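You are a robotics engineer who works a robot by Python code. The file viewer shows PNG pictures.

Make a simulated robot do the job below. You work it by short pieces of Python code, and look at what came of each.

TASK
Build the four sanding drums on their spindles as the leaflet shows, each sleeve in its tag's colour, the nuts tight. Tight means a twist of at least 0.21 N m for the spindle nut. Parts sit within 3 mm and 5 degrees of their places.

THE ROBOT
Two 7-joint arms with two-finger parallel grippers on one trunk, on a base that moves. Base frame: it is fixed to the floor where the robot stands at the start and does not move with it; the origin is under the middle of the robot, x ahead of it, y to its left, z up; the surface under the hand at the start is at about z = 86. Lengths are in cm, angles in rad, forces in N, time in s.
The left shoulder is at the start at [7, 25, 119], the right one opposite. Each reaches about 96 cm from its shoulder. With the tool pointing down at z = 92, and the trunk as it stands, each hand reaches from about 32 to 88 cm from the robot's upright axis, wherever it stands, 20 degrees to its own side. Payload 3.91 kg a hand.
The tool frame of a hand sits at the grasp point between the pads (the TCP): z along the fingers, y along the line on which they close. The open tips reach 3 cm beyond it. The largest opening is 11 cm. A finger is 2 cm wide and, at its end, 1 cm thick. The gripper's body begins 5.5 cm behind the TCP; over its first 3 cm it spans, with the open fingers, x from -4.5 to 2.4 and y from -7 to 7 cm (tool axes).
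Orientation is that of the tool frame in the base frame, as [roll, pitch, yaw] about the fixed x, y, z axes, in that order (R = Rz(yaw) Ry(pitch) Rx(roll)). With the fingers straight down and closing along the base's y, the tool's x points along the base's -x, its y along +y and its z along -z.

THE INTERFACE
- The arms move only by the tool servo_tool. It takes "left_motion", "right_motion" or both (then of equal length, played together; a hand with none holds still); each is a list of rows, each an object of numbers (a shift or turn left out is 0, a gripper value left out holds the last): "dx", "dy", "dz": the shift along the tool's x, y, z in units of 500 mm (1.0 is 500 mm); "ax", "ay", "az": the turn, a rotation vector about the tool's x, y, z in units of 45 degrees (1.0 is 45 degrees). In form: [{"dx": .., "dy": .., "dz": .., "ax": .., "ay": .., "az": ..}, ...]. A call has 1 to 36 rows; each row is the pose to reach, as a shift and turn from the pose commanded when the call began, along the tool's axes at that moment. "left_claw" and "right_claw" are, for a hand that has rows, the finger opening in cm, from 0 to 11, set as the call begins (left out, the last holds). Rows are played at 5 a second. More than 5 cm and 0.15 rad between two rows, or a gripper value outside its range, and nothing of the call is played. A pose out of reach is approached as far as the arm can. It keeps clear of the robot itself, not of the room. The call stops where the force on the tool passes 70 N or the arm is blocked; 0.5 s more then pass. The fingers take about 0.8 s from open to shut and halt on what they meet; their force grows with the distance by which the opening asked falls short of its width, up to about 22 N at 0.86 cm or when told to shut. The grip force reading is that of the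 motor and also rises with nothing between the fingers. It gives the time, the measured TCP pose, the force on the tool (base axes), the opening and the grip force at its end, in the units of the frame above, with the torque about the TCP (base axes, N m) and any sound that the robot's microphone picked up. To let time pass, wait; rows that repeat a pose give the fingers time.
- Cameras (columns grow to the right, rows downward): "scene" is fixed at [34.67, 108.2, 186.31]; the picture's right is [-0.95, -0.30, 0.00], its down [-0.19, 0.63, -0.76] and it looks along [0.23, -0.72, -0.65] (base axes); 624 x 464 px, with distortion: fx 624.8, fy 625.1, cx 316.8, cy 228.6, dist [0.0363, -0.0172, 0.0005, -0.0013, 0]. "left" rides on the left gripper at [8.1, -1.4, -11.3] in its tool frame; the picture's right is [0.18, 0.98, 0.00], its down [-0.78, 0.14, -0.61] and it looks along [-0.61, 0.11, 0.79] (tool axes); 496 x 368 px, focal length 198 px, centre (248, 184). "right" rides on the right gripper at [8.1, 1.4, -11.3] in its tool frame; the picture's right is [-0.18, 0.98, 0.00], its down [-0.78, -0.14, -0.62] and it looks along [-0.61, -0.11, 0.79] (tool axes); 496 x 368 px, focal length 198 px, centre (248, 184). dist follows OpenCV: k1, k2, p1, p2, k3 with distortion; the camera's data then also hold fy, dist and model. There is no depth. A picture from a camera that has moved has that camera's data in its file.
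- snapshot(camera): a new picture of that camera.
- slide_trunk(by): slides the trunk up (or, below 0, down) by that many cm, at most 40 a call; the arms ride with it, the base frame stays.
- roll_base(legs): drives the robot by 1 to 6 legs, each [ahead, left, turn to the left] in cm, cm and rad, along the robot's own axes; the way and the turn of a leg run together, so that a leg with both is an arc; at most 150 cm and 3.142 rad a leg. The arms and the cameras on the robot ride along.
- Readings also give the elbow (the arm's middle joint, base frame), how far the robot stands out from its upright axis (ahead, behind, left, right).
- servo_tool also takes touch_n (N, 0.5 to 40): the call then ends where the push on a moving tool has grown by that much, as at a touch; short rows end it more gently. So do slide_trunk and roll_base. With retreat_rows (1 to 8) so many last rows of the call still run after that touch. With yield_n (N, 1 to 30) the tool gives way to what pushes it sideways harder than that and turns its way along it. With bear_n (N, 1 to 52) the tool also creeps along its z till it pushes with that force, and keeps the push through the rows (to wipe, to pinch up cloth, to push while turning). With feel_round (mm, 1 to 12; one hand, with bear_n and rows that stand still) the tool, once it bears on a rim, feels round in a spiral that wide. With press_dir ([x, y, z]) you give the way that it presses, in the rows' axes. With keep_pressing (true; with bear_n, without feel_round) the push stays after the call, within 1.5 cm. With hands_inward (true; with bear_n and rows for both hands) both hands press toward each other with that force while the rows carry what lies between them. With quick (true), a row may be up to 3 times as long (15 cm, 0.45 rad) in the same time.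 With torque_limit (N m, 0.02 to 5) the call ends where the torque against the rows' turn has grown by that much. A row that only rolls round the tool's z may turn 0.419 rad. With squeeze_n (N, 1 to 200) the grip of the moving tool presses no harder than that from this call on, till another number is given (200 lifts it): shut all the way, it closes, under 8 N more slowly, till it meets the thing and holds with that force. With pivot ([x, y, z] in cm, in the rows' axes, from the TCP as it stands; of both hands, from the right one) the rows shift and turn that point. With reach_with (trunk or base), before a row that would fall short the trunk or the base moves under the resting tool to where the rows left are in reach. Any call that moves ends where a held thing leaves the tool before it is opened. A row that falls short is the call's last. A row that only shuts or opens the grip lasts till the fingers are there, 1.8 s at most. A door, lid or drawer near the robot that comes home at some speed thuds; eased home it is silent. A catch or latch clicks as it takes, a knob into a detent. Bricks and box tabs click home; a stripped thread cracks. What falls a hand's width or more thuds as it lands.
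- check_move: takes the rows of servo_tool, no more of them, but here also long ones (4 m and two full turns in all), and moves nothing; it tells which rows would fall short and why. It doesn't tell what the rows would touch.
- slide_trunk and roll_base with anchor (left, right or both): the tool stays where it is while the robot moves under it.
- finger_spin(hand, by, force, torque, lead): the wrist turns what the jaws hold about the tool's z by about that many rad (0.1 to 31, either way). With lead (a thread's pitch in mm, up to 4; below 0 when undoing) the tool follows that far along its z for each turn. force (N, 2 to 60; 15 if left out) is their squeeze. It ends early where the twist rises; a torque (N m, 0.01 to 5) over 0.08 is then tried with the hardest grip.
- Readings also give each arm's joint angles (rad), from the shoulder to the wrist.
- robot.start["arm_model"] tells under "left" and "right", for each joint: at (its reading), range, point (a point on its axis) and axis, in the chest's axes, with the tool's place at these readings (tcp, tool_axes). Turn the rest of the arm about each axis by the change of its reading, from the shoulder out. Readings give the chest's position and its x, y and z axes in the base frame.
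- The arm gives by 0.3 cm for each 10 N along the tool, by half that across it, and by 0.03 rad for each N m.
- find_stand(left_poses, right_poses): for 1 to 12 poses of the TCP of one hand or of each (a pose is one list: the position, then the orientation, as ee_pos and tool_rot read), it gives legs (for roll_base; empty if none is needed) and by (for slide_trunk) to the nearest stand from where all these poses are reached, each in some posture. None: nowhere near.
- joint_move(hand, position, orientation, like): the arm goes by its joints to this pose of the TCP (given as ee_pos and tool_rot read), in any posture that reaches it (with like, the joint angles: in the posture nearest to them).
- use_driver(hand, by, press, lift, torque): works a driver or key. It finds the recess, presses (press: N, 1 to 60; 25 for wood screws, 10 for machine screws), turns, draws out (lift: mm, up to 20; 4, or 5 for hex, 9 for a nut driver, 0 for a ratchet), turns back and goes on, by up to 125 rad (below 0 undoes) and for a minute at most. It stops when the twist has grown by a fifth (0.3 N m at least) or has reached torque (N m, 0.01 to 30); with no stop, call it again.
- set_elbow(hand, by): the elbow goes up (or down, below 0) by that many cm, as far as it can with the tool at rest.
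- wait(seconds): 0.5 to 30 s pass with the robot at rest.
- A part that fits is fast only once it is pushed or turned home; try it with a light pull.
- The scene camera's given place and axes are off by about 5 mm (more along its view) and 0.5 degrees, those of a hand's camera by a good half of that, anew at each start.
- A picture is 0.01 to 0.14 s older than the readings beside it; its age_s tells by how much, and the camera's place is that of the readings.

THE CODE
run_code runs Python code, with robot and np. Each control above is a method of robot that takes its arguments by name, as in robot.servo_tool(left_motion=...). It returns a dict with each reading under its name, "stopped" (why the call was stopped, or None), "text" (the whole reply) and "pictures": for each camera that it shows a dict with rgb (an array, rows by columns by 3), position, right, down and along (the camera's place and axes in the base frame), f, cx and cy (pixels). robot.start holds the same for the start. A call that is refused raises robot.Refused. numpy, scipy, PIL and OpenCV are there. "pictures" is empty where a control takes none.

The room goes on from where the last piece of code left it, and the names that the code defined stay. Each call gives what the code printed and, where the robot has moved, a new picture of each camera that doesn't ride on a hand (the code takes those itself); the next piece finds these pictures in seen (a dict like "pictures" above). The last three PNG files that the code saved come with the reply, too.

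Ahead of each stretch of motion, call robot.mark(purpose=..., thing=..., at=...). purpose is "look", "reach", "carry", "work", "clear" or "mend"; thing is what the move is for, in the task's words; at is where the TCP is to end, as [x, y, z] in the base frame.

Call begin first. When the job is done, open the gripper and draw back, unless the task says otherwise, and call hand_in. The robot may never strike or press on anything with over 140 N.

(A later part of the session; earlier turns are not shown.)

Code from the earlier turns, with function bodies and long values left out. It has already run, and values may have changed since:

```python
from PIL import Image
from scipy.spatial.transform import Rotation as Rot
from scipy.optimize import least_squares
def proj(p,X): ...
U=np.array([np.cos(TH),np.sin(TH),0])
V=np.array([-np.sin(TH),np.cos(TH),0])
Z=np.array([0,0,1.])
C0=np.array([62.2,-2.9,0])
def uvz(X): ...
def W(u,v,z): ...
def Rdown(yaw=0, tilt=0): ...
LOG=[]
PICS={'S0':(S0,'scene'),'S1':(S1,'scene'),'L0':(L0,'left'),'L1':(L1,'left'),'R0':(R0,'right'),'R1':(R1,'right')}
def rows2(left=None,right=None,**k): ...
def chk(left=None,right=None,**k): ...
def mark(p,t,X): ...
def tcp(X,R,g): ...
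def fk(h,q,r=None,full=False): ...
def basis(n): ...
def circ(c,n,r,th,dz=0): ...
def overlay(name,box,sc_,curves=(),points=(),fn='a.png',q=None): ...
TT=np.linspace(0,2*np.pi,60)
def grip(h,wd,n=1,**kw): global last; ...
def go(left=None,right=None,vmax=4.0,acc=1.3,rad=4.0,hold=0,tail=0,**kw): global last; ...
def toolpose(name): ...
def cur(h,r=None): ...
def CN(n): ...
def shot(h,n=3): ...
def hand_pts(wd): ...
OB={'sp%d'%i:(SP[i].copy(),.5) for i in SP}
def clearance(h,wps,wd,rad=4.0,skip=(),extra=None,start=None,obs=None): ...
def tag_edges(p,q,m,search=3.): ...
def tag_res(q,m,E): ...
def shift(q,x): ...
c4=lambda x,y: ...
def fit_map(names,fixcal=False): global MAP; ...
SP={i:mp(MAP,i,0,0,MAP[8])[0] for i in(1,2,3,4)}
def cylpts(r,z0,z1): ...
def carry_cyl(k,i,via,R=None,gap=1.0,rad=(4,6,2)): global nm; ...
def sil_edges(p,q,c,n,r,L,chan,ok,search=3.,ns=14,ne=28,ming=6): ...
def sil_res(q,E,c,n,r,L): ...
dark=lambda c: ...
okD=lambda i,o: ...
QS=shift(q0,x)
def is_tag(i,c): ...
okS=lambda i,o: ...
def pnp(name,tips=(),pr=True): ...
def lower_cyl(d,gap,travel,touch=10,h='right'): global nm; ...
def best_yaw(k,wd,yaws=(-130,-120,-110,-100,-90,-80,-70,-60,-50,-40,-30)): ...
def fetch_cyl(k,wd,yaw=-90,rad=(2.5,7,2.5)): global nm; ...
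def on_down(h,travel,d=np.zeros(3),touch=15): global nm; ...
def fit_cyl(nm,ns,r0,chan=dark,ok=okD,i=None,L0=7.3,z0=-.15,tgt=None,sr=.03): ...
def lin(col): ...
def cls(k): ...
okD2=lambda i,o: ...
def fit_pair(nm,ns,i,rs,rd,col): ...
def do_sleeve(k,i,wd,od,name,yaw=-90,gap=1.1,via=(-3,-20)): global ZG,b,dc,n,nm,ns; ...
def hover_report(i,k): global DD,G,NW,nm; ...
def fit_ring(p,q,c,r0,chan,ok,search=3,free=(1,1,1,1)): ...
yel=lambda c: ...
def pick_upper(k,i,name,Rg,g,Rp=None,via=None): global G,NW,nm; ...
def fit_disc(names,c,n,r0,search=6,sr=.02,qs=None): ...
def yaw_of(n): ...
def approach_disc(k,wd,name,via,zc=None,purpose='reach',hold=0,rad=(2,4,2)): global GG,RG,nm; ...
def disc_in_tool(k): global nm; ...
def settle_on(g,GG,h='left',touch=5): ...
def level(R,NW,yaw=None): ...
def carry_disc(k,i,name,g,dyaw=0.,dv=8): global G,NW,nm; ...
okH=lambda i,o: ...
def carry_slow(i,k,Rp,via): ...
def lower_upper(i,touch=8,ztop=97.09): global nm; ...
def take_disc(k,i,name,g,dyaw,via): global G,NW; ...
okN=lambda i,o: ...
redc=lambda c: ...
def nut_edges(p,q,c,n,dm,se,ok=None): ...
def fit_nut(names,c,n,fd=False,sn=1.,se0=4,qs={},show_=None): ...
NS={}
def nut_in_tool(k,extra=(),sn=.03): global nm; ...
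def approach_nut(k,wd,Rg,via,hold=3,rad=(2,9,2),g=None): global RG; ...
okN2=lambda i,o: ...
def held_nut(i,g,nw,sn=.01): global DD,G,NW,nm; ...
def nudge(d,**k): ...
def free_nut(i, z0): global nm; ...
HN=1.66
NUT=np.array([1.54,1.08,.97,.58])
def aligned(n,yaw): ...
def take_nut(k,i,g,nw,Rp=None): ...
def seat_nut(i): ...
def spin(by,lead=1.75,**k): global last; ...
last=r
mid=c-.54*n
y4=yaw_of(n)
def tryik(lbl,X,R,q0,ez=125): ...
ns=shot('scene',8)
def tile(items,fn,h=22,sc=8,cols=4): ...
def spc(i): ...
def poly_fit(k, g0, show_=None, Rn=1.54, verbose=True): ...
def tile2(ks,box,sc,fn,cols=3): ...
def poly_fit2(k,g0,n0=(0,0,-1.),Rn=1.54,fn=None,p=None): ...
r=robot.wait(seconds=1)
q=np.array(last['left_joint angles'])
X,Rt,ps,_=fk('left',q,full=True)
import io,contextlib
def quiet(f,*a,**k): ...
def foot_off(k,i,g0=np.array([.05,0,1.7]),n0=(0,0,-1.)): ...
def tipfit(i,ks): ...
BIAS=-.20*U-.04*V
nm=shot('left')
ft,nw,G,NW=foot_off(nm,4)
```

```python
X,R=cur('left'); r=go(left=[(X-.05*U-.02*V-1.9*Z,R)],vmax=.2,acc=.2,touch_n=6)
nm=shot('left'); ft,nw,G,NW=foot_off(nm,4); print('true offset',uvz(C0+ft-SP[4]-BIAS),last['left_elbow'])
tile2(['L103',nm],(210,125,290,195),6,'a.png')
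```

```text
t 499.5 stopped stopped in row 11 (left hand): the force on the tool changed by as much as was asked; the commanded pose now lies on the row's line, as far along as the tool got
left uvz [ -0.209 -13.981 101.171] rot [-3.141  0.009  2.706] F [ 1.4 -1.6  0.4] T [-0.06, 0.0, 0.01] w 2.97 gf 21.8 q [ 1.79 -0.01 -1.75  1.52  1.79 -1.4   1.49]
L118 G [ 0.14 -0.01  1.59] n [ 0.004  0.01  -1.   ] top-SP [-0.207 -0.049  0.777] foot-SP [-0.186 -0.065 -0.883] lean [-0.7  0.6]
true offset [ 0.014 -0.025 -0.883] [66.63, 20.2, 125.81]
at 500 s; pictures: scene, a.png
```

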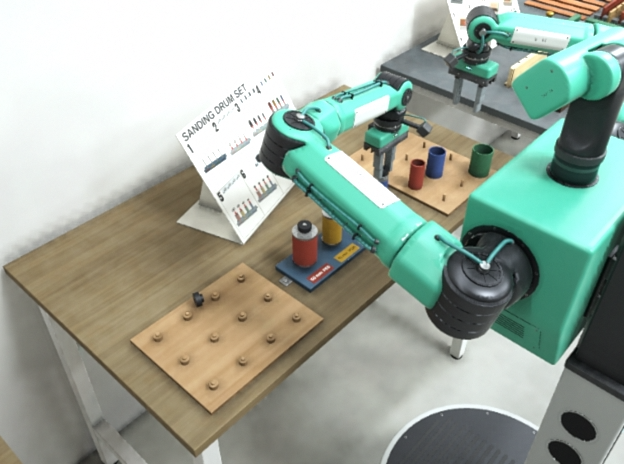

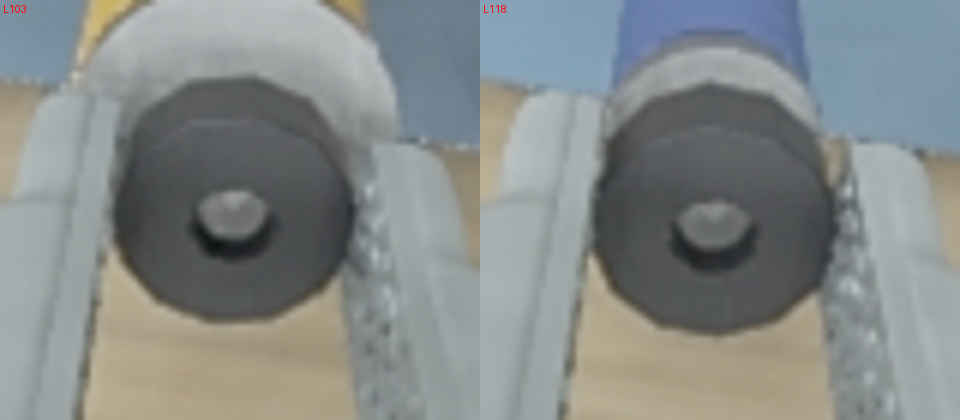

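```python
mark('work','spindle nut',cur('left')[0]-.5*Z); r=spin(30); free_nut(4,98.9)
```

```text
time: 558.2
left_ee_pos: [56.34, -15.31, 100.69]
left_tool_rot: [-3.141, -0.011, -1.314]
left_contact_force: [-0.4, -0.6, 0.3]
left_mean force: [0.13, -0.24, 0.04]
left_torque: [0.02, 0.02, 0.03]
left_grip_width: 4.76
left_gripper_force: 0.1
left_joint angles: [1.396, -0.024, -1.312, 1.517, 1.367, -1.812, -2.529]
left_elbow: [66.56, 19.47, 111.34]
fingers rolled: 19.722
strokes: 7
L119 edges 26 {} shift [-0.099 -0.129  0.067] rot [0.003 0.017 0.025] r 0.5 res 0.1
nut top [ -0.151 -13.895  98.889] in tool [-0.013  0.059  1.827] 47
at 558 s; pictures: scene, a.png
```

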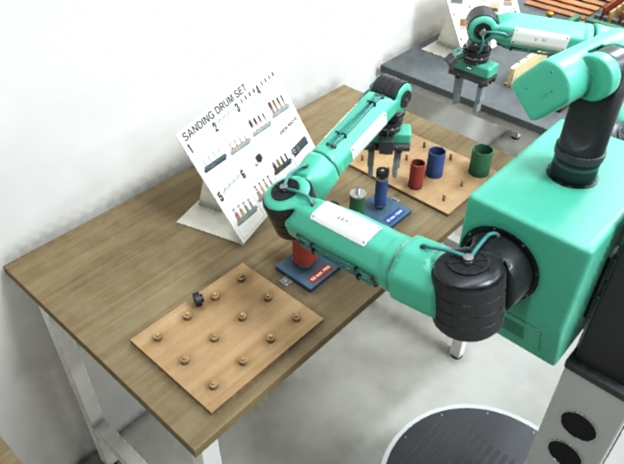

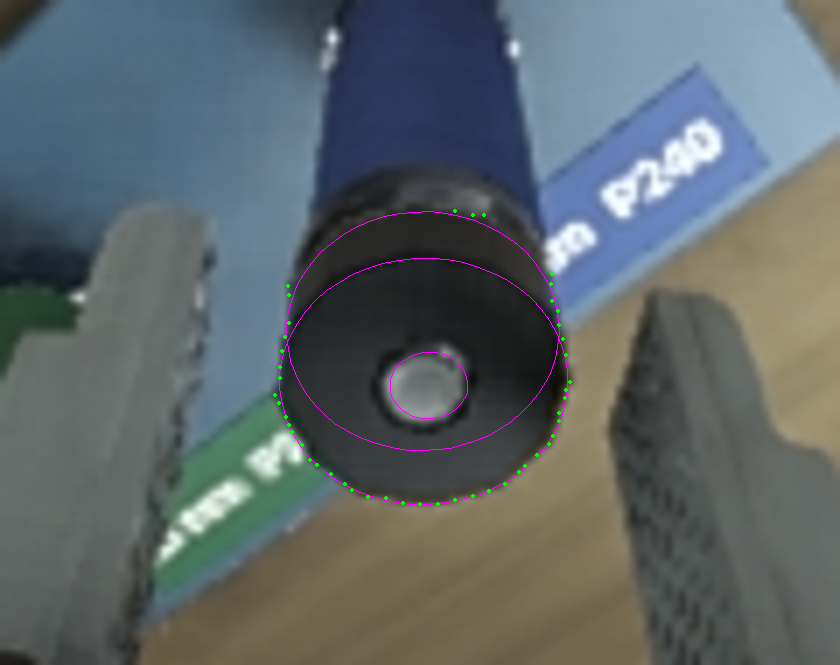

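```python
last=robot.set_elbow(hand='left',by=12); LOG.append(last); print(last['stopped'],last['left_elbow'],last['left_ee_pos'])
free_nut(4,98.9)
r=spin(10); print(r['stopped']); free_nut(4,98.8)
```

```text
None [66.88, 20.33, 123.58] [56.16, -15.57, 100.73]
L120 edges 27 {} shift [-0.185  0.022  0.174] rot [0.045 0.015 0.051] r 0.5 res 0.1
nut top [ -0.156 -13.913  98.926] in tool [-0.07  -0.057  1.849] 46
time: 617.0
left_ee_pos: [56.2, -15.52, 100.55]
left_tool_rot: [3.141, 0.012, 1.229]
left_contact_force: [0.2, -0.1, 0.2]
left_mean force: [0.28, -0.44, -0.07]
left_torque: [0.0, 0.0, 0.01]
left_grip_width: 4.76
left_gripper_force: 0.0
left_joint angles: [1.312, -0.051, -1.216, 1.515, 1.272, -1.895, -0.012]
left_elbow: [65.67, 18.98, 108.2]
fingers rolled: 10.001
strokes: 6
None
L121 edges 52 {} shift [-0.157 -0.039 -0.009] rot [ 0.007  0.015 -0.003] r 0.5 res 0.08
nut top [ -0.231 -13.885  98.797] in tool [0.072 0.031 1.72 ] 49
at 617 s; pictures: scene, a.png
```

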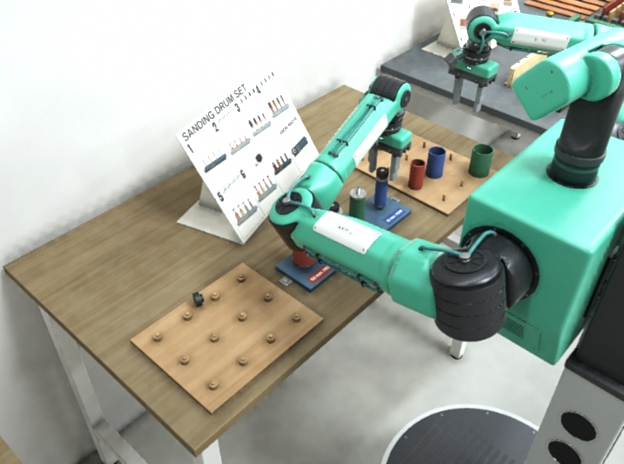

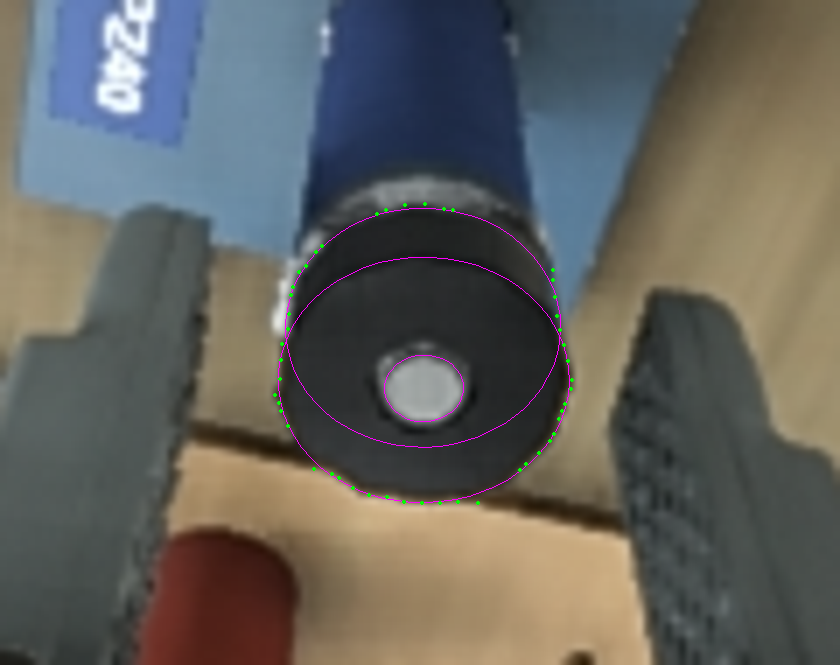

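```python
for r in LOG:
    if 'fingers rolled' in r: print(r['time'],r['fingers rolled'],r['strokes'],r['stopped'],r['left_ee_pos'],r['left_torque'],[k for k in r if k not in last])
print(last['text'][-400:])
tile2(['L96','L97','L104','L105','L119','L121'],(215,130,285,190),7,'a.png')
for k,i in [('L96',1),('L97',1),('L104',2),('L105',2),('L119',4),('L120',4),('L121',4)]:
    try: foot_off(k,i)
    except Exception as e: print(k,e)
```

```text
319.5 6.301 3 None [67.81, 9.57, 100.95] [-0.01, 0.01, 0.0] []
383.1 15.708 7 the twist at the wrist rose to the torque asked for [67.78, 9.57, 100.78] [0.0, 0.0, -0.03] []
459.1 19.722 7 None [63.93, 1.04, 101.13] [0.0, -0.01, 0.0] []
477.3 0.192 2 the twist at the wrist rose to the torque asked for [63.97, 1.04, 101.11] [0.02, 0.01, 0.01] []
558.2 19.722 7 None [56.34, -15.31, 100.69] [0.02, 0.02, 0.03] []
617.0 10.001 6 None [56.2, -15.52, 100.55] [0.0, 0.0, 0.01] []
: 0.1
right_joint angles: [2.121, 1.34, -1.943, 1.958, -1.398, 1.674, -0.965]
right_elbow: [3.62, -45.64, 122.87]
trunk travel left (down, up): [-61.2, 32.8]
robot x, y, heading: [14.88, 18.77, -0.436]
stands out: [57.5, 29.0, 31.0, 71.4]
chest position: [15.6, 18.6, 117.61]
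chest axes: [[0.9073, -0.4204, -0.0036], [0.4204, 0.9073, 0.0022], [0.0023, -0.0035, 1.0]]
fingers rolled: 10.001
strokes: 6
L96 G [ 0.13 -0.01  1.72] n [ 0.024 -0.033 -0.999] top-SP [0.113 0.034 0.436] foot-SP [ 0.081 -0.006 -1.224] lean [1.1 1.4]
L97 G [-0.01  0.01  2.13] n [-0.093  0.002 -0.996] top-SP [-0.053  0.065 -0.155] foot-SP [ 0.104  0.067 -1.808] lean [-5.4 -0.1]
L104 G [ 0.01 -0.03  2.05] n [ 0.004  0.003 -1.   ] top-SP [ 0.126 -0.054  0.218] foot-SP [ 0.119 -0.047 -1.442] lean [ 0.2 -0.2]
L105 G [ 0.26 -0.04  1.95] n [ 0.017 -0.033 -0.999] top-SP [-0.127  0.164  0.286] foot-SP [-0.074  0.17  -1.373] lean [-1.8 -0.2]
L119 G [ 0.28 -0.02  1.46] n [ 0.041 -0.011 -0.999] top-SP [ 0.309 -0.154  0.495] foot-SP [ 0.264 -0.123 -1.164] lean [ 1.6 -1.1]
L120 G [ 0.17 -0.12  1.53] n [ 0.022 -0.01  -1.   ] top-SP [ 0.26  -0.142  0.483] foot-SP [ 0.243 -0.133 -1.177] lean [ 0.6 -0.3]
L121 G [ 0.25 -0.    1.46] n [ 0.001 -0.01  -1.   ] top-SP [-0.064  0.209  0.284] foot-SP [-0.046  0.192 -1.375] lean [-0.6  0.6]
at 617 s; pictures: a.png
```

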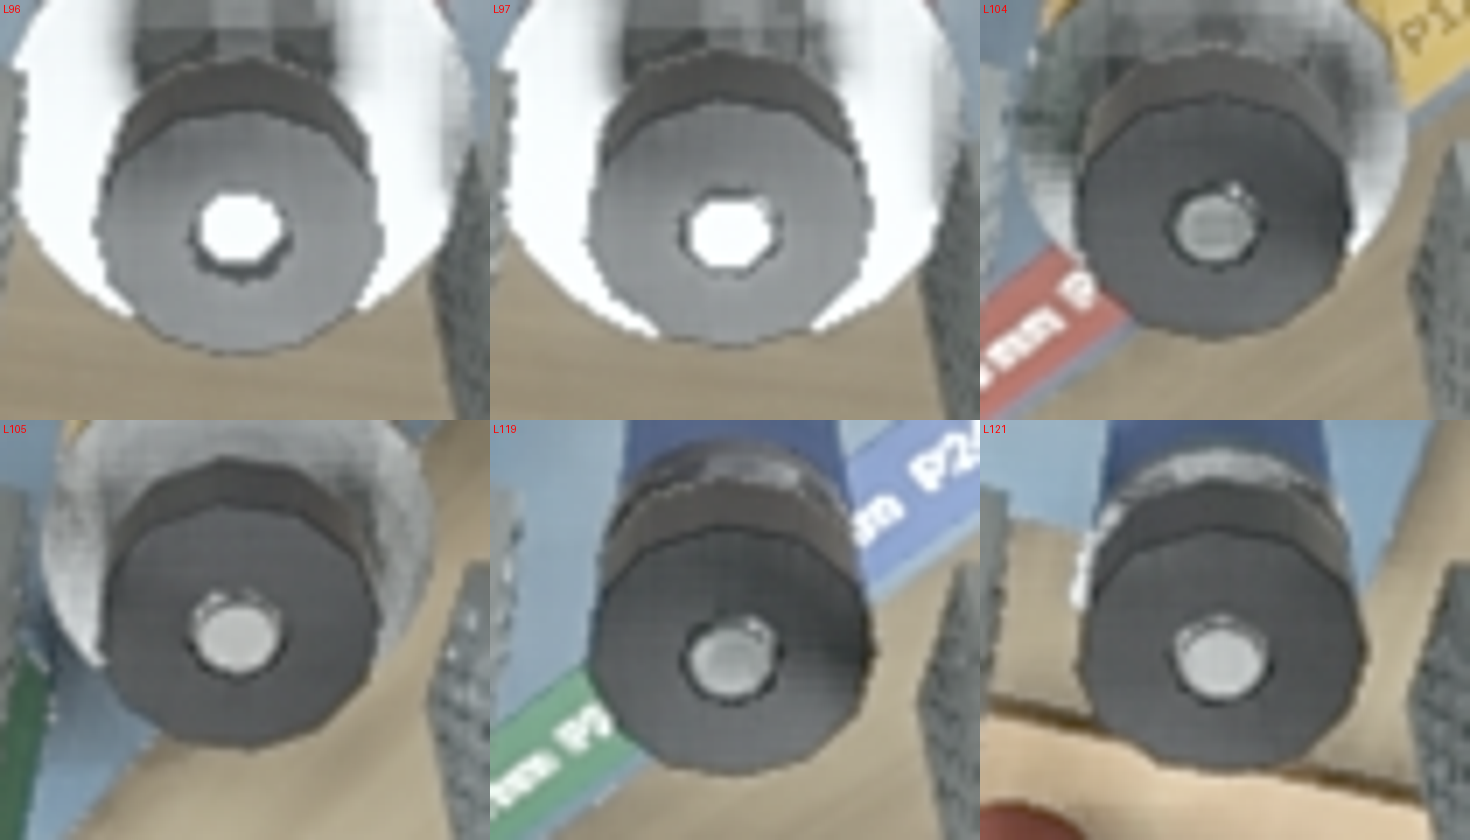

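```python
last=robot.set_elbow(hand='left',by=14); LOG.append(last); print(last['stopped'],last['left_elbow'],last['left_ee_pos'])
free_nut(4,98.8); nmA=nm
r=robot.finger_spin(hand='left',by=2.5,force=22,torque=0.3,lead=1.75); last=r; LOG.append(r)
for ln in r['text'].split('\n'):
    if not ln.startswith(('right','chest','stands','robot x','trunk')): print(ln)
print(r['stopped']); free_nut(4,98.8)
```

```text
None [67.61, 20.19, 121.43] [56.24, -15.56, 100.58]
L122 edges 51 {} shift [-0.164 -0.048  0.001] rot [0.006 0.015 0.004] r 0.5 res 0.09
nut top [ -0.224 -13.9    98.77 ] in tool [0.093 0.005 1.793] 46
time: 628.0
left_ee_pos: [56.24, -15.49, 100.59]
left_tool_rot: [3.141, 0.016, 1.21]
left_contact_force: [-0.8, 0.6, -0.8]
left_mean force: [0.0, -0.16, 0.22]
left_torque: [-0.01, 0.02, -0.02]
left_grip_width: 4.74
left_gripper_force: 0.1
left_joint angles: [1.665, 0.007, -1.62, 1.517, 1.665, -1.511, 0.005]
left_elbow: [67.45, 20.43, 121.37]
fingers rolled: 0.017
strokes: 2
stopped: the twist at the wrist rose to the torque asked for
the twist at the wrist rose to the torque asked for
L123 edges 52 {} shift [-0.024 -0.018 -0.052] rot [0.007 0.001 0.014] r 0.5 res 0.11
nut top [ -0.216 -13.89   98.771] in tool [0.016 0.017 1.787] 44
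at 628 s; pictures: scene, a.png
```

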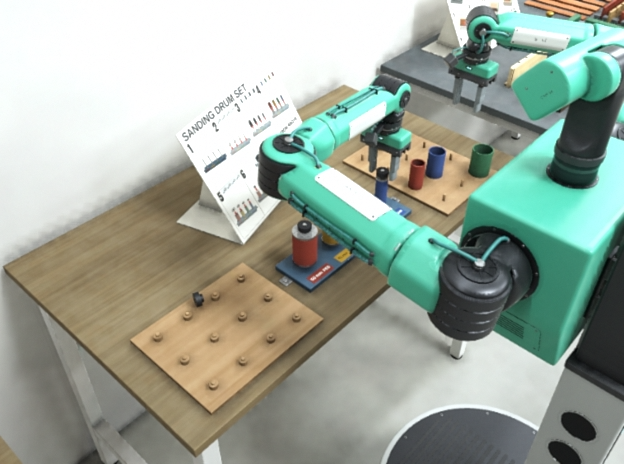

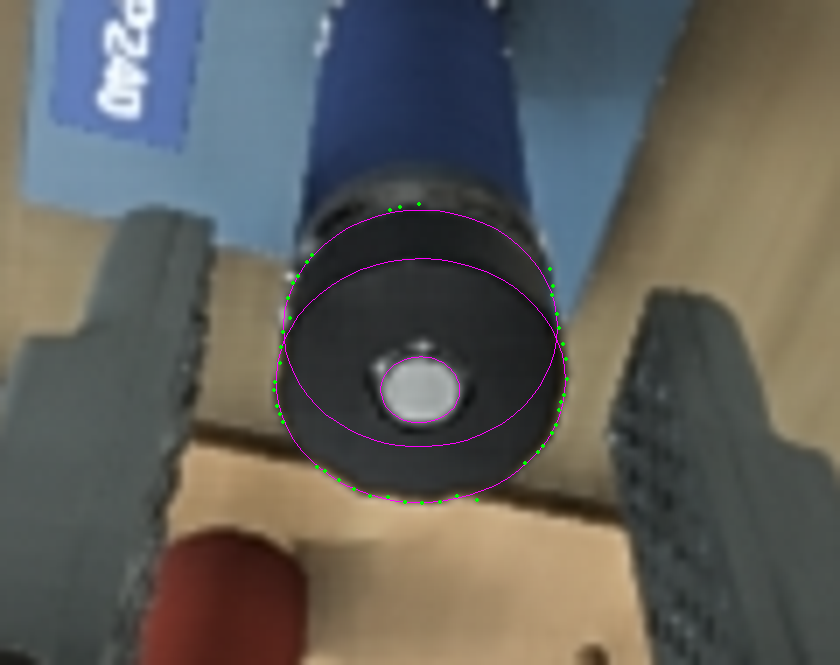

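```python
OB['nut4']=(np.r_[SP[4][:2],98.8],1.6)
c4,n4=NS['N4']; print(uvz(c4),uvz(C0+n4),np.degrees(y4),uvz(mid))
ns=shot('scene',6); u0=proj(QS,c4)[0].astype(int)
overlay(ns,(u0[0]-16,u0[1]-14,u0[0]+16,u0[1]+14),24,[circ(c4,n4,NUT[0],TT),circ(c4,n4,NUT[0],TT,NUT[1]),circ(c4,n4,NUT[2],TT,HN)],q=QS,fn='a.png')
GM=np.array([.1,0,2.3]); Rg4=Rdown(y4,-np.pi/4); print('axis in tool',Rg4.T@n4)
X,R=cur('left'); Xg=tcp(mid,Rg4,GM); zt=Rg4[:,2]
Rm=Rdown(np.radians(-100),np.radians(-20))
wp=[(X+6*Z,R),(W(4,22,107),Rm),(Xg-8*zt+2*Z,Rg4),(Xg-3*zt,Rg4)]; rad=[3.5,8,3]
print(len(rows2(left=wp,rad=rad)['left_motion'])); chk(left=wp,rad=rad)
clearance('left',wp,4.6,rad,skip=['sp4','nut4','on4']); clearance('left',[(Xg,Rg4)],4.6,start=wp[-1],skip=['N4'])
Hp=Xg+hand_pts(4.6)@Rg4.T; print('lowest',Hp[:,2].min(), uvz(Xg))
q0=np.array(last['left_joint angles'])
for Xw,Rw in wp+[(Xg,Rg4)]: q0=tryik('wp',Xw,Rw,q0,ez=122)
```

```text
[ 8.187 38.528 88.352] [ 0.361  0.932 -0.03 ] -111.20157451062812 [ 7.992 38.025 88.368]
axis in tool [ 0.728 -0.    -0.686]
21
every row is in reach
clearance {'peg22': 1.16, 'N4': 1.07}
clearance {'peg21': 2.6, 'peg22': 0.81}
lowest 87.23650133167791 [ 8.555 39.475 90.065]
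wp [ 1.67  0.01 -1.48  1.49  1.67 -1.65 -0.  ] err 0.00 margin 0.36 elbow [ -5.  23. 122.] wrist [ -0. -14. 126.]
wp [ 1.74  0.93 -1.61  1.82  1.96 -1.41 -0.87] err 0.00 margin 0.59 elbow [-20.  56. 122.] wrist [  5.  28. 125.]
wp [ 1.78  0.93 -2.2   1.04  2.65 -1.59 -2.05] err 0.00 margin 0.21 elbow [-20.  56. 122.] wrist [ 15.  57. 111.]
wp [ 1.79  0.89 -2.35  1.14  2.75 -1.42 -2.1 ] err 0.00 margin 0.12 elbow [-19.  55. 122.] wrist [ 14.  54. 106.]
wp [ 1.78  0.88 -2.4   1.2   2.78 -1.34 -2.12] err 0.00 margin 0.08 elbow [-19.  55. 122.] wrist [ 13.  52. 103.]
at 628 s; pictures: scene, a.png
```

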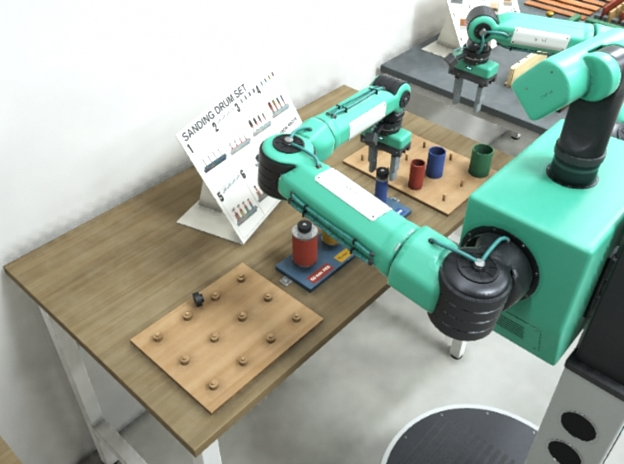

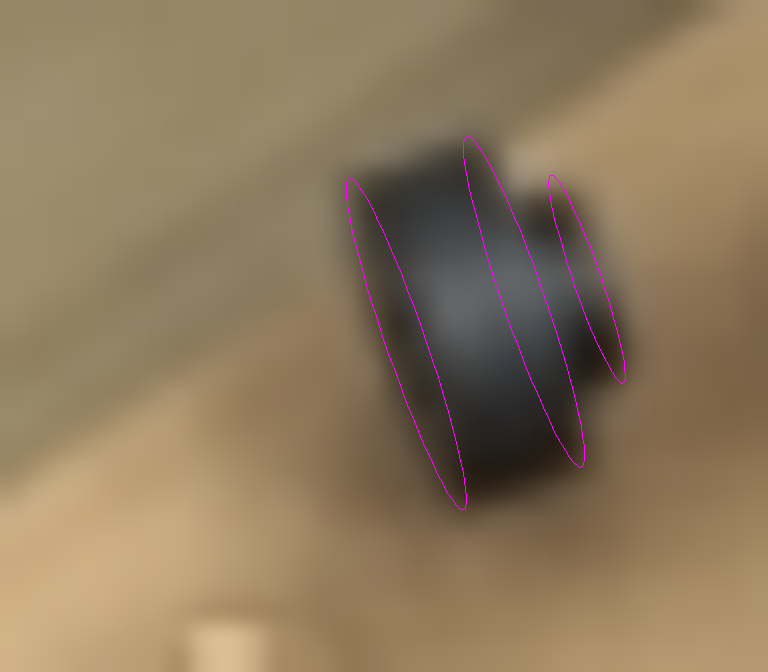

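```python
mark('reach','spindle nut',Xg)
r=go(left=wp,rad=rad,vmax=3.6,acc=1.0,left_claw=4.6); print(last['left_elbow'])
nm=shot('left'); q=CN(nm); u0=proj(q,c4)[0].astype(int); print(u0)
overlay(nm,(u0[0]-60,u0[1]-45,u0[0]+60,u0[1]+45),7,[circ(c4,n4,NUT[0],TT),circ(c4,n4,NUT[0],TT,NUT[1]),circ(c4,n4,.5,TT)],q=q,fn='a.png')
Image.fromarray(PICS[nm][0]['rgb']).resize((992,736),Image.LANCZOS).save('b.png')
```

```text
t 633.6 stopped None
left uvz [ 9.572 41.565 91.954] rot [3.135 0.788 0.757] F [-0.5 -0.3  0. ] T [-0.03, 0.0, -0.01] w 4.65 gf 0.1 q [ 1.24  0.99 -1.34  1.14  2.19 -1.64 -1.83]
[65.92, 58.67, 110.15]
[246 142]
at 634 s; pictures: scene, a.png, b.png
```

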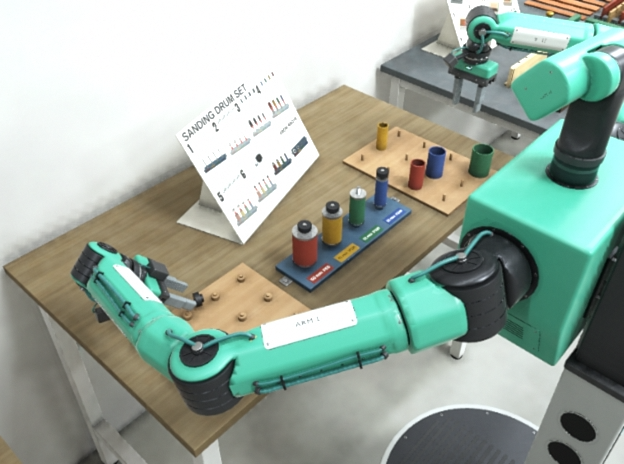

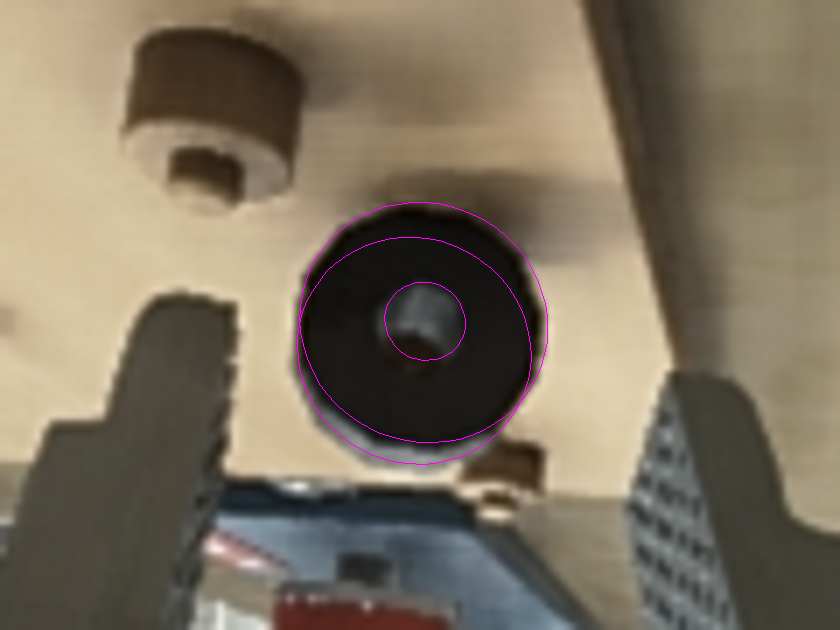

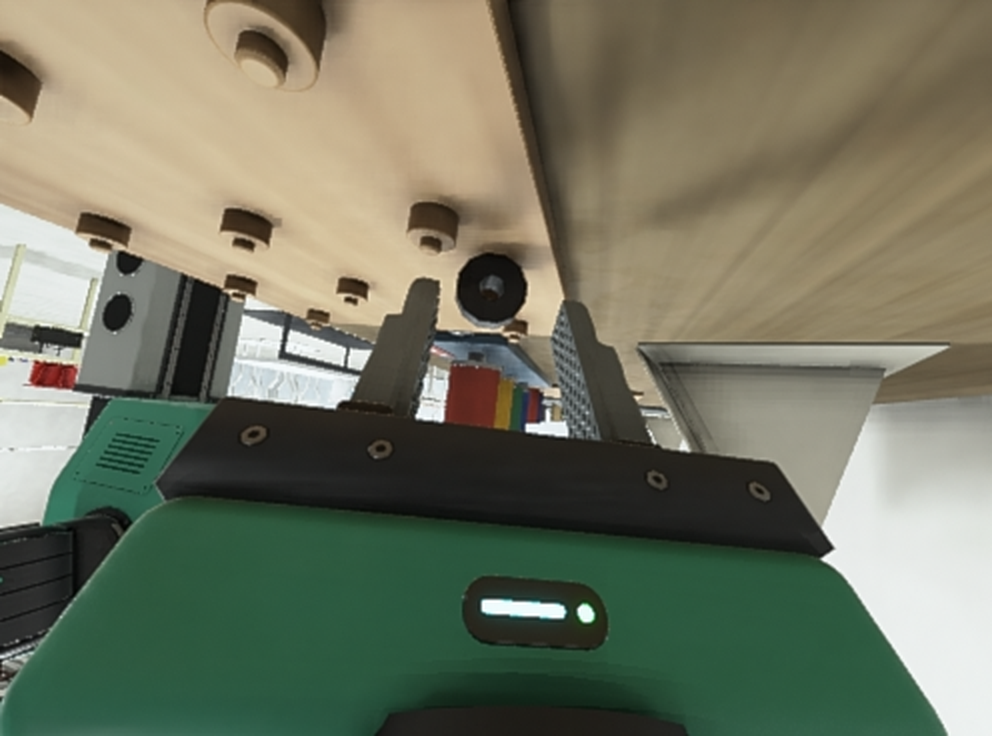

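```python
def face_fit(k,c,n,sd=.12,sn=.02,q=None,XR=None,show_='a.png',extra=()):
    p=PICS[k][0]; q=q or CN(k); X,R=XR or toolpose(k); a,b_,n=basis(n); x=np.r_[c,0,0]; x0=x.copy()
    nn=lambda x:(n+a*x[3]+b_*x[4])/np.linalg.norm(n+a*x[3]+b_*x[4])
    for se in(4,2.5,1.5):
        Eh=sil_edges(p,q,x[:3],nn(x),NUT[0],NUT[1],dark,okN2,se,ns=4,ne=30)
        def f(x):
            d=x[:3]-x0[:3]; return np.r_[(sil_res(q,Eh,x[:3],nn(x),NUT[0],NUT[1])-.1)/.8,d@a/.4,d@b_/.4,d@n/sd,x[3:]/sn]
        x=least_squares(f,x,loss='soft_l1').x
    m=x[:3]-nn(x)*NUT[1]/2; g=R.T@(m-X)
    print('head middle',uvz(m),'in tool',g,'axis in tool',R.T@nn(x),len(Eh))
    u0=proj(q,x[:3])[0].astype(int); overlay(k,(u0[0]-60,u0[1]-45,u0[0]+60,u0[1]+45),7,[circ(x[:3],nn(x),NUT[0],TT),circ(x[:3],nn(x),NUT[0],TT,NUT[1]),circ(x[:3],nn(x),.5,TT),circ(x[:3],nn(x),.5,TT,HN)]+list(extra),Eh[:,1:3],q=q,fn=show_)
    return g,R.T@nn(x)
g,nt=face_fit(nm,c4,n4,sd=.03)
X,R=toolpose(nm); print(uvz(X),last['left_ee_pos'],X)
ns=shot('scene',6); u0=proj(QS,c4)[0].astype(int)
def fing(X,R,wd):
    out=[]
    for sg in(1,-1):
        for y in (wd/2,wd/2+1):
            out.append(X+np.array([[-1,sg*y,0],[-1,sg*y,3],[1,sg*y,3],[1,sg*y,0]])@R.T)
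    return out
overlay(ns,(u0[0]-34,u0[1]-18,u0[0]+14,u0[1]+18),20,[circ(c4,n4,NUT[0],TT),circ(c4,n4,NUT[0],TT,NUT[1])]+fing(X,R,4.65),q=QS,fn='b.png')
```

```text
head middle [ 7.946 38.035 88.404] in tool [-0.222 -0.248  5.253] axis in tool [ 0.722  0.006 -0.691] 48
[ 9.572 41.565 91.954] [88.45, 30.53, 91.81] [88.463 30.708 91.954]
at 634 s; pictures: a.png, b.png
```

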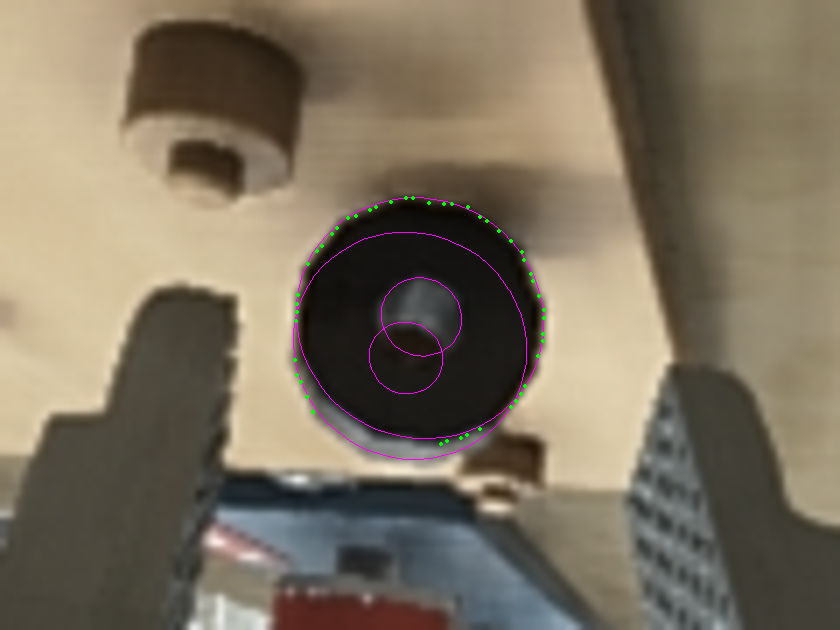

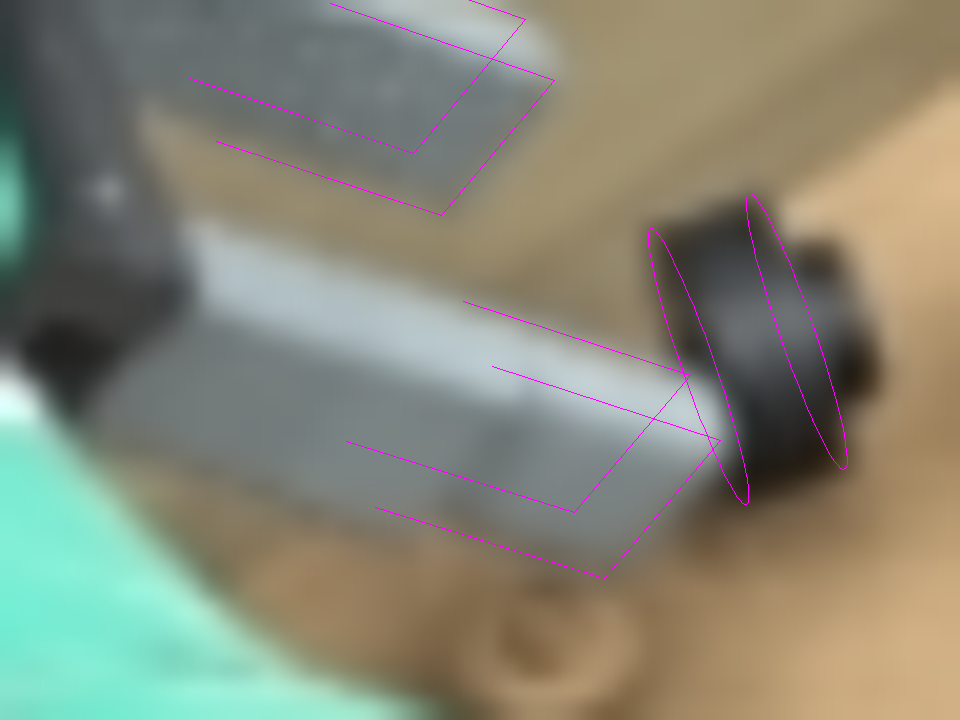

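```python
RG=Rg4; r=settle_on(g,GM)
nm=shot('left'); g,nt=face_fit(nm,c4,n4,sd=.03)
X,R=toolpose(nm); ns=shot('scene',6); u0=proj(QS,c4)[0].astype(int)
overlay(ns,(u0[0]-30,u0[1]-18,u0[0]+18,u0[1]+18),20,[circ(c4,n4,NUT[0],TT),circ(c4,n4,NUT[0],TT,NUT[1])]+fing(X,R,4.65),q=QS,fn='b.png')
```

```text
t 635.6 stopped None
left uvz [ 8.598 39.278 90.196] rot [-3.135  0.784  0.765] F [ 0.2  0.6 -0.1] T [0.0, 0.03, -0.01] w 4.65 gf 0.0 q [ 1.2   0.99 -1.34  1.22  2.18 -1.58 -1.79]
head middle [ 8.044 37.997 88.42 ] in tool [ 0.265 -0.038  2.243] axis in tool [ 0.724  0.005 -0.689] 39
at 636 s; pictures: scene, a.png, b.png
```

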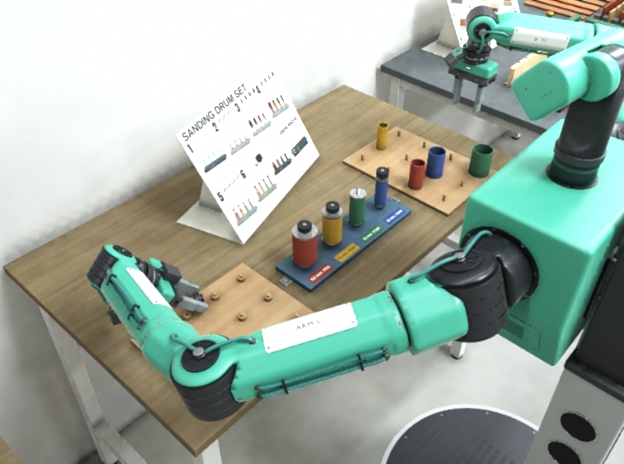

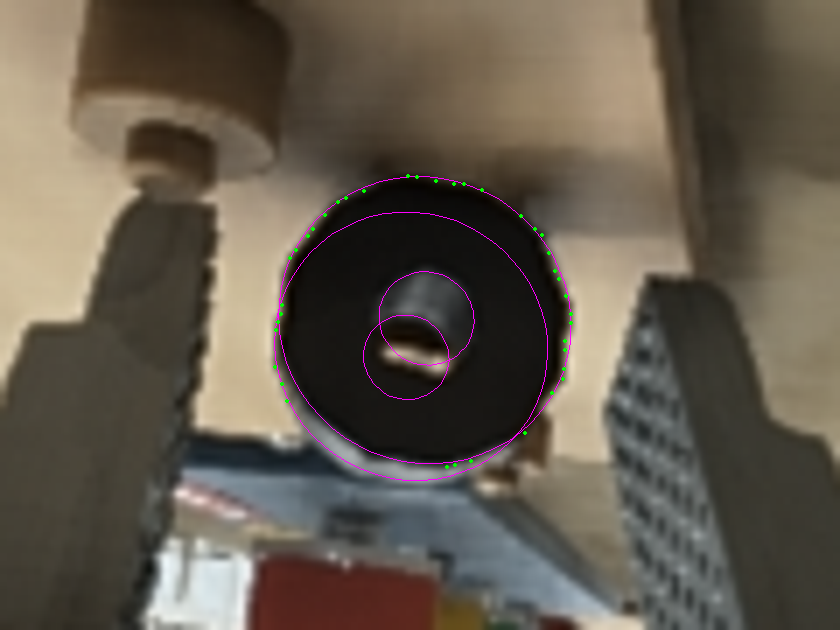

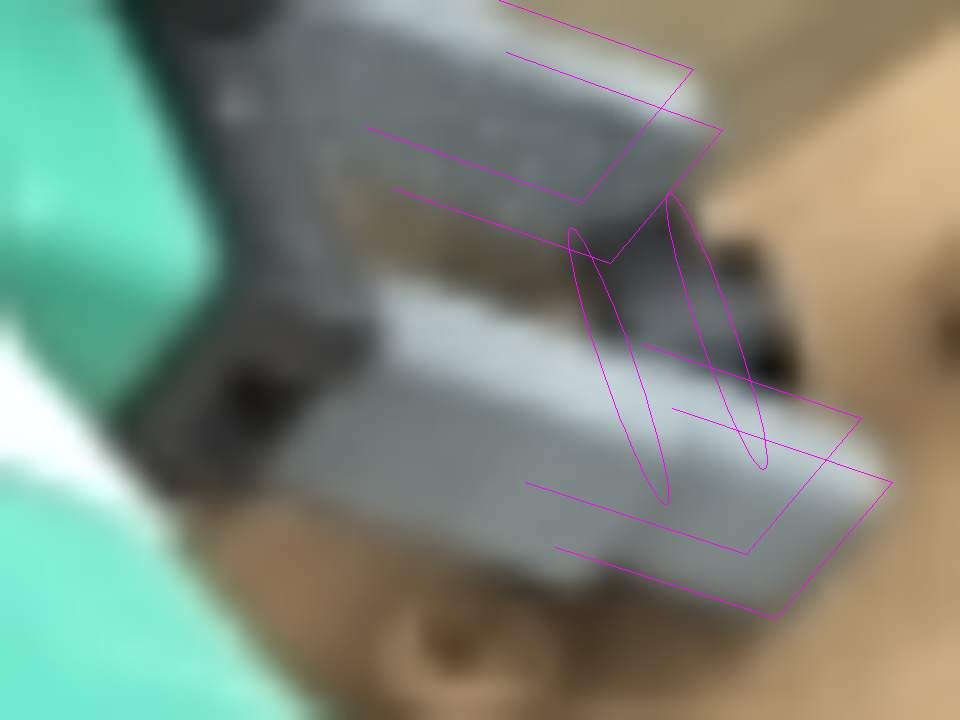

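```python
def onplane(q,uv,z):
    so=least_squares(lambda x:proj(q,np.r_[x,z])[0]-uv,[70.,0.]); return np.r_[so.x,z]
A=onplane(QS,[243,243],85.75); B=onplane(QS,[319,157],85.75); print('leaflet foot',uvz(A),uvz(B))
# top corner above A, leaning back
so=least_squares(lambda x:proj(QS,A+x[0]*U+x[1]*Z)[0]-[177,134],[5.,20.]); print('top',uvz(A+so.x[0]*U+so.x[1]*Z),so.fun)
X,R=cur('left'); gm=np.array([.2,0,2.28]); nt0=np.array([.724,0,-.689]); nt0/=np.linalg.norm(nt0); tl=np.arctan2(nt0[0],-nt0[2]); print(np.degrees(tl))
for yaw in (0,30,60):
    Rp=Rdown(np.radians(yaw),tl); print('yaw',yaw,'axis',uvz(C0+Rp@nt0))
    mtop=SP[3]+Z*(HN-.54+1.3)
    Rh=R@Rot.from_rotvec(Rot.from_matrix(R.T@Rp).as_rotvec()*.78).as_matrix()
    wp=[(X+4*Z-1.5*R[:,2],R),(tcp(W(1,17,105),Rh,gm),Rh),(tcp(mtop+3*Z,Rp,gm),Rp),(tcp(mtop,Rp,gm),Rp)]; rad=[4,6,2.5]
    rw=rows2(left=wp,rad=rad,vmax=2.8,acc=.5)['left_motion']; print(len(rw))
    try: chk(left=wp,rad=rad,vmax=3.5,acc=.8)
    except Exception as e: print(e)
    clearance('left',wp,3.1,rad,skip=['N4'],extra=circ(gm+nt0*.54,nt0,1.,TT,HN))
    q0=np.array(last['left_joint angles'])
    for Xw,Rw in wp: q0=tryik(' wp',Xw,Rw,q0,ez=120)
```

```text
leaflet foot [16.441 17.572 85.75 ] [ 27.705 -21.882  85.75 ]
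top [ 36.895  17.572 107.411] [-0. -0.]
46.4189259053113
yaw 0 axis [0. 0. 1.]
34
every row is in reach
clearance {'sp3': 1.36, 'on3': 2.72, 'peg21': 1.82, 'peg22': 1.04}
 wp [ 1.7   0.97 -2.06  1.2   2.55 -1.48 -1.93] err 0.00 margin 0.31 elbow [-21.  57. 120.] wrist [ 14.  53. 109.]
 wp [ 1.64  0.6  -1.54  1.52  2.15 -1.94  0.59] err 0.00 margin 0.07 elbow [-11.  46. 120.] wrist [ 13.  18. 123.]
 wp [ 1.63  0.08 -1.65  1.13  2.38 -1.91  1.16] err 0.00 margin 0.09 elbow [ -5.  26. 120.] wrist [ 15.  -5. 119.]
 wp [ 1.64  0.08 -1.74  1.13  2.41 -1.85  1.1 ] err 0.00 margin 0.15 elbow [ -5.  26. 120.] wrist [ 15.  -5. 116.]
yaw 30 axis [0. 0. 1.]
36
every row is in reach
clearance {'sp3': 1.36, 'on3': 2.72, 'peg21': 1.82, 'peg22': 1.04}
 wp [ 1.7   0.97 -2.06  1.2   2.55 -1.48 -1.93] err 0.00 margin 0.31 elbow [-21.  57. 120.] wrist [ 14.  53. 109.]
 wp [ 1.65  0.73 -1.58  1.57  2.3  -1.7   0.86] err 0.00 margin 0.31 elbow [-14.  50. 120.] wrist [ 12.  24. 122.]
 wp [ 1.63  0.29 -1.64  1.37  2.45 -1.53  1.56] err 0.00 margin 0.41 elbow [ -6.  35. 120.] wrist [ 13.   3. 119.]
 wp [ 1.64  0.29 -1.73  1.37  2.48 -1.47  1.5 ] err 0.00 margin 0.39 elbow [ -6.  34. 120.] wrist [ 13.   3. 116.]
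yaw 60 axis [0. 0. 1.]
39
every row is in reach
clearance {'sp3': 1.36, 'on3': 2.72, 'peg21': 1.82, 'peg22': 1.04}
 wp [ 1.7   0.97 -2.06  1.2   2.55 -1.48 -1.93] err 0.00 margin 0.31 elbow [-21.  57. 120.] wrist [ 14.  53. 109.]
 wp [ 1.66  0.9  -1.63  1.7   2.38 -1.38  1.1 ] err 0.00 margin 0.48 elbow [-19.  55. 120.] wrist [  9.  30. 120.]
 wp [ 1.64  0.49 -1.63  1.66  2.34 -1.09  2.02] err 0.00 margin 0.52 elbow [ -9.  42. 120.] wrist [  8.   9. 119.]
 wp [ 1.64  0.48 -1.72  1.66  2.37 -1.03  1.96] err 0.00 margin 0.50 elbow [ -9.  42. 120.] wrist [  8.   9. 116.]
at 636 s; pictures: scene
```

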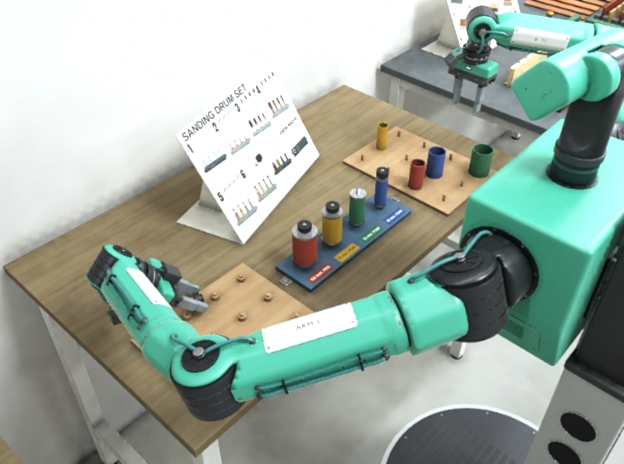

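```python
Rp=Rdown(np.radians(30),tl); mseat=SP[3]+Z*(HN-.54-1.2)
clearance('left',[(tcp(mseat,Rp,gm),Rp)],3.1,start=(tcp(mtop,Rp,gm),Rp),skip=['sp3'])
r=grip('left',0,n=2); OB.pop('N4',None)
if 2.8<r['left_grip_width']<3.2:
    nmG=shot('left'); g,nt=face_fit(nmG,c4,n4,sd=.03)
    X,R=cur('left')
    Rh=R@Rot.from_rotvec(Rot.from_matrix(R.T@Rp).as_rotvec()*.78).as_matrix()
    wp=[(X+4*Z-1.5*R[:,2],R),(tcp(W(1,17,105),Rh,gm),Rh),(tcp(mtop+3*Z,Rp,gm),Rp),(tcp(mtop,Rp,gm),Rp)]; rad=[4,6,2.5]
    vm=2.8
    while len(rows2(left=wp,rad=rad,vmax=vm,acc=.5)['left_motion'])>35: vm+=.05
    mark('carry','spindle nut',tcp(mseat,Rp,gm))
    r=go(left=wp,rad=rad,vmax=vm,acc=.5); print(last['left_elbow'])
    nm=shot('left'); q,xs,_=pnp(nm); X,R=toolpose(nm); X=X+xs[:3]
    g,nt=face_fit(nm,X+R@(gm+.54*nt0),R@nt0,sd=.05,q=q,XR=(X,R),extra=[circ(SP[3],Z,.42,TT),circ(np.r_[SP[3][:2],97.09],Z,1.95,TT)])
    Image.fromarray(PICS[nm][0]['rgb']).resize((992,736),Image.LANCZOS).save('b.png')
```

```text
clearance {'on3': 0.22}
t 636.4 stopped None
left uvz [ 8.548 39.28  90.201] rot [-3.132  0.784  0.766] F [ 0.1  0.4 -1.2] T [-0.01, 0.0, 0.0] w 3.02 gf 22.0 q [ 1.2   0.99 -1.34  1.22  2.18 -1.58 -1.79]
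head middle [ 8.084 37.966 88.373] in tool [0.304 0.06  2.278] axis in tool [ 0.711  0.005 -0.703] 41
t 644.4 stopped None
left uvz [  1.374  -3.771 102.597] rot [-3.135 -0.803 -3.055] F [ 0.2 -0.2  0. ] T [0.04, -0.02, 0.04] w 3.02 gf 22.4 q [ 1.68  0.29 -1.76  1.4   2.51 -1.44  1.49]
[71.18, 31.18, 121.09]
L130 edges 25 {} shift [ 0.006 -0.112 -0.017] rot [0.001 0.    0.045] r 0.5 res 0.12
head middle [ -0.154  -4.738 101.181] in tool [0.213 0.042 2.233] axis in tool [ 0.724  0.003 -0.689] 28
at 644 s; pictures: scene, a.png, b.png
```

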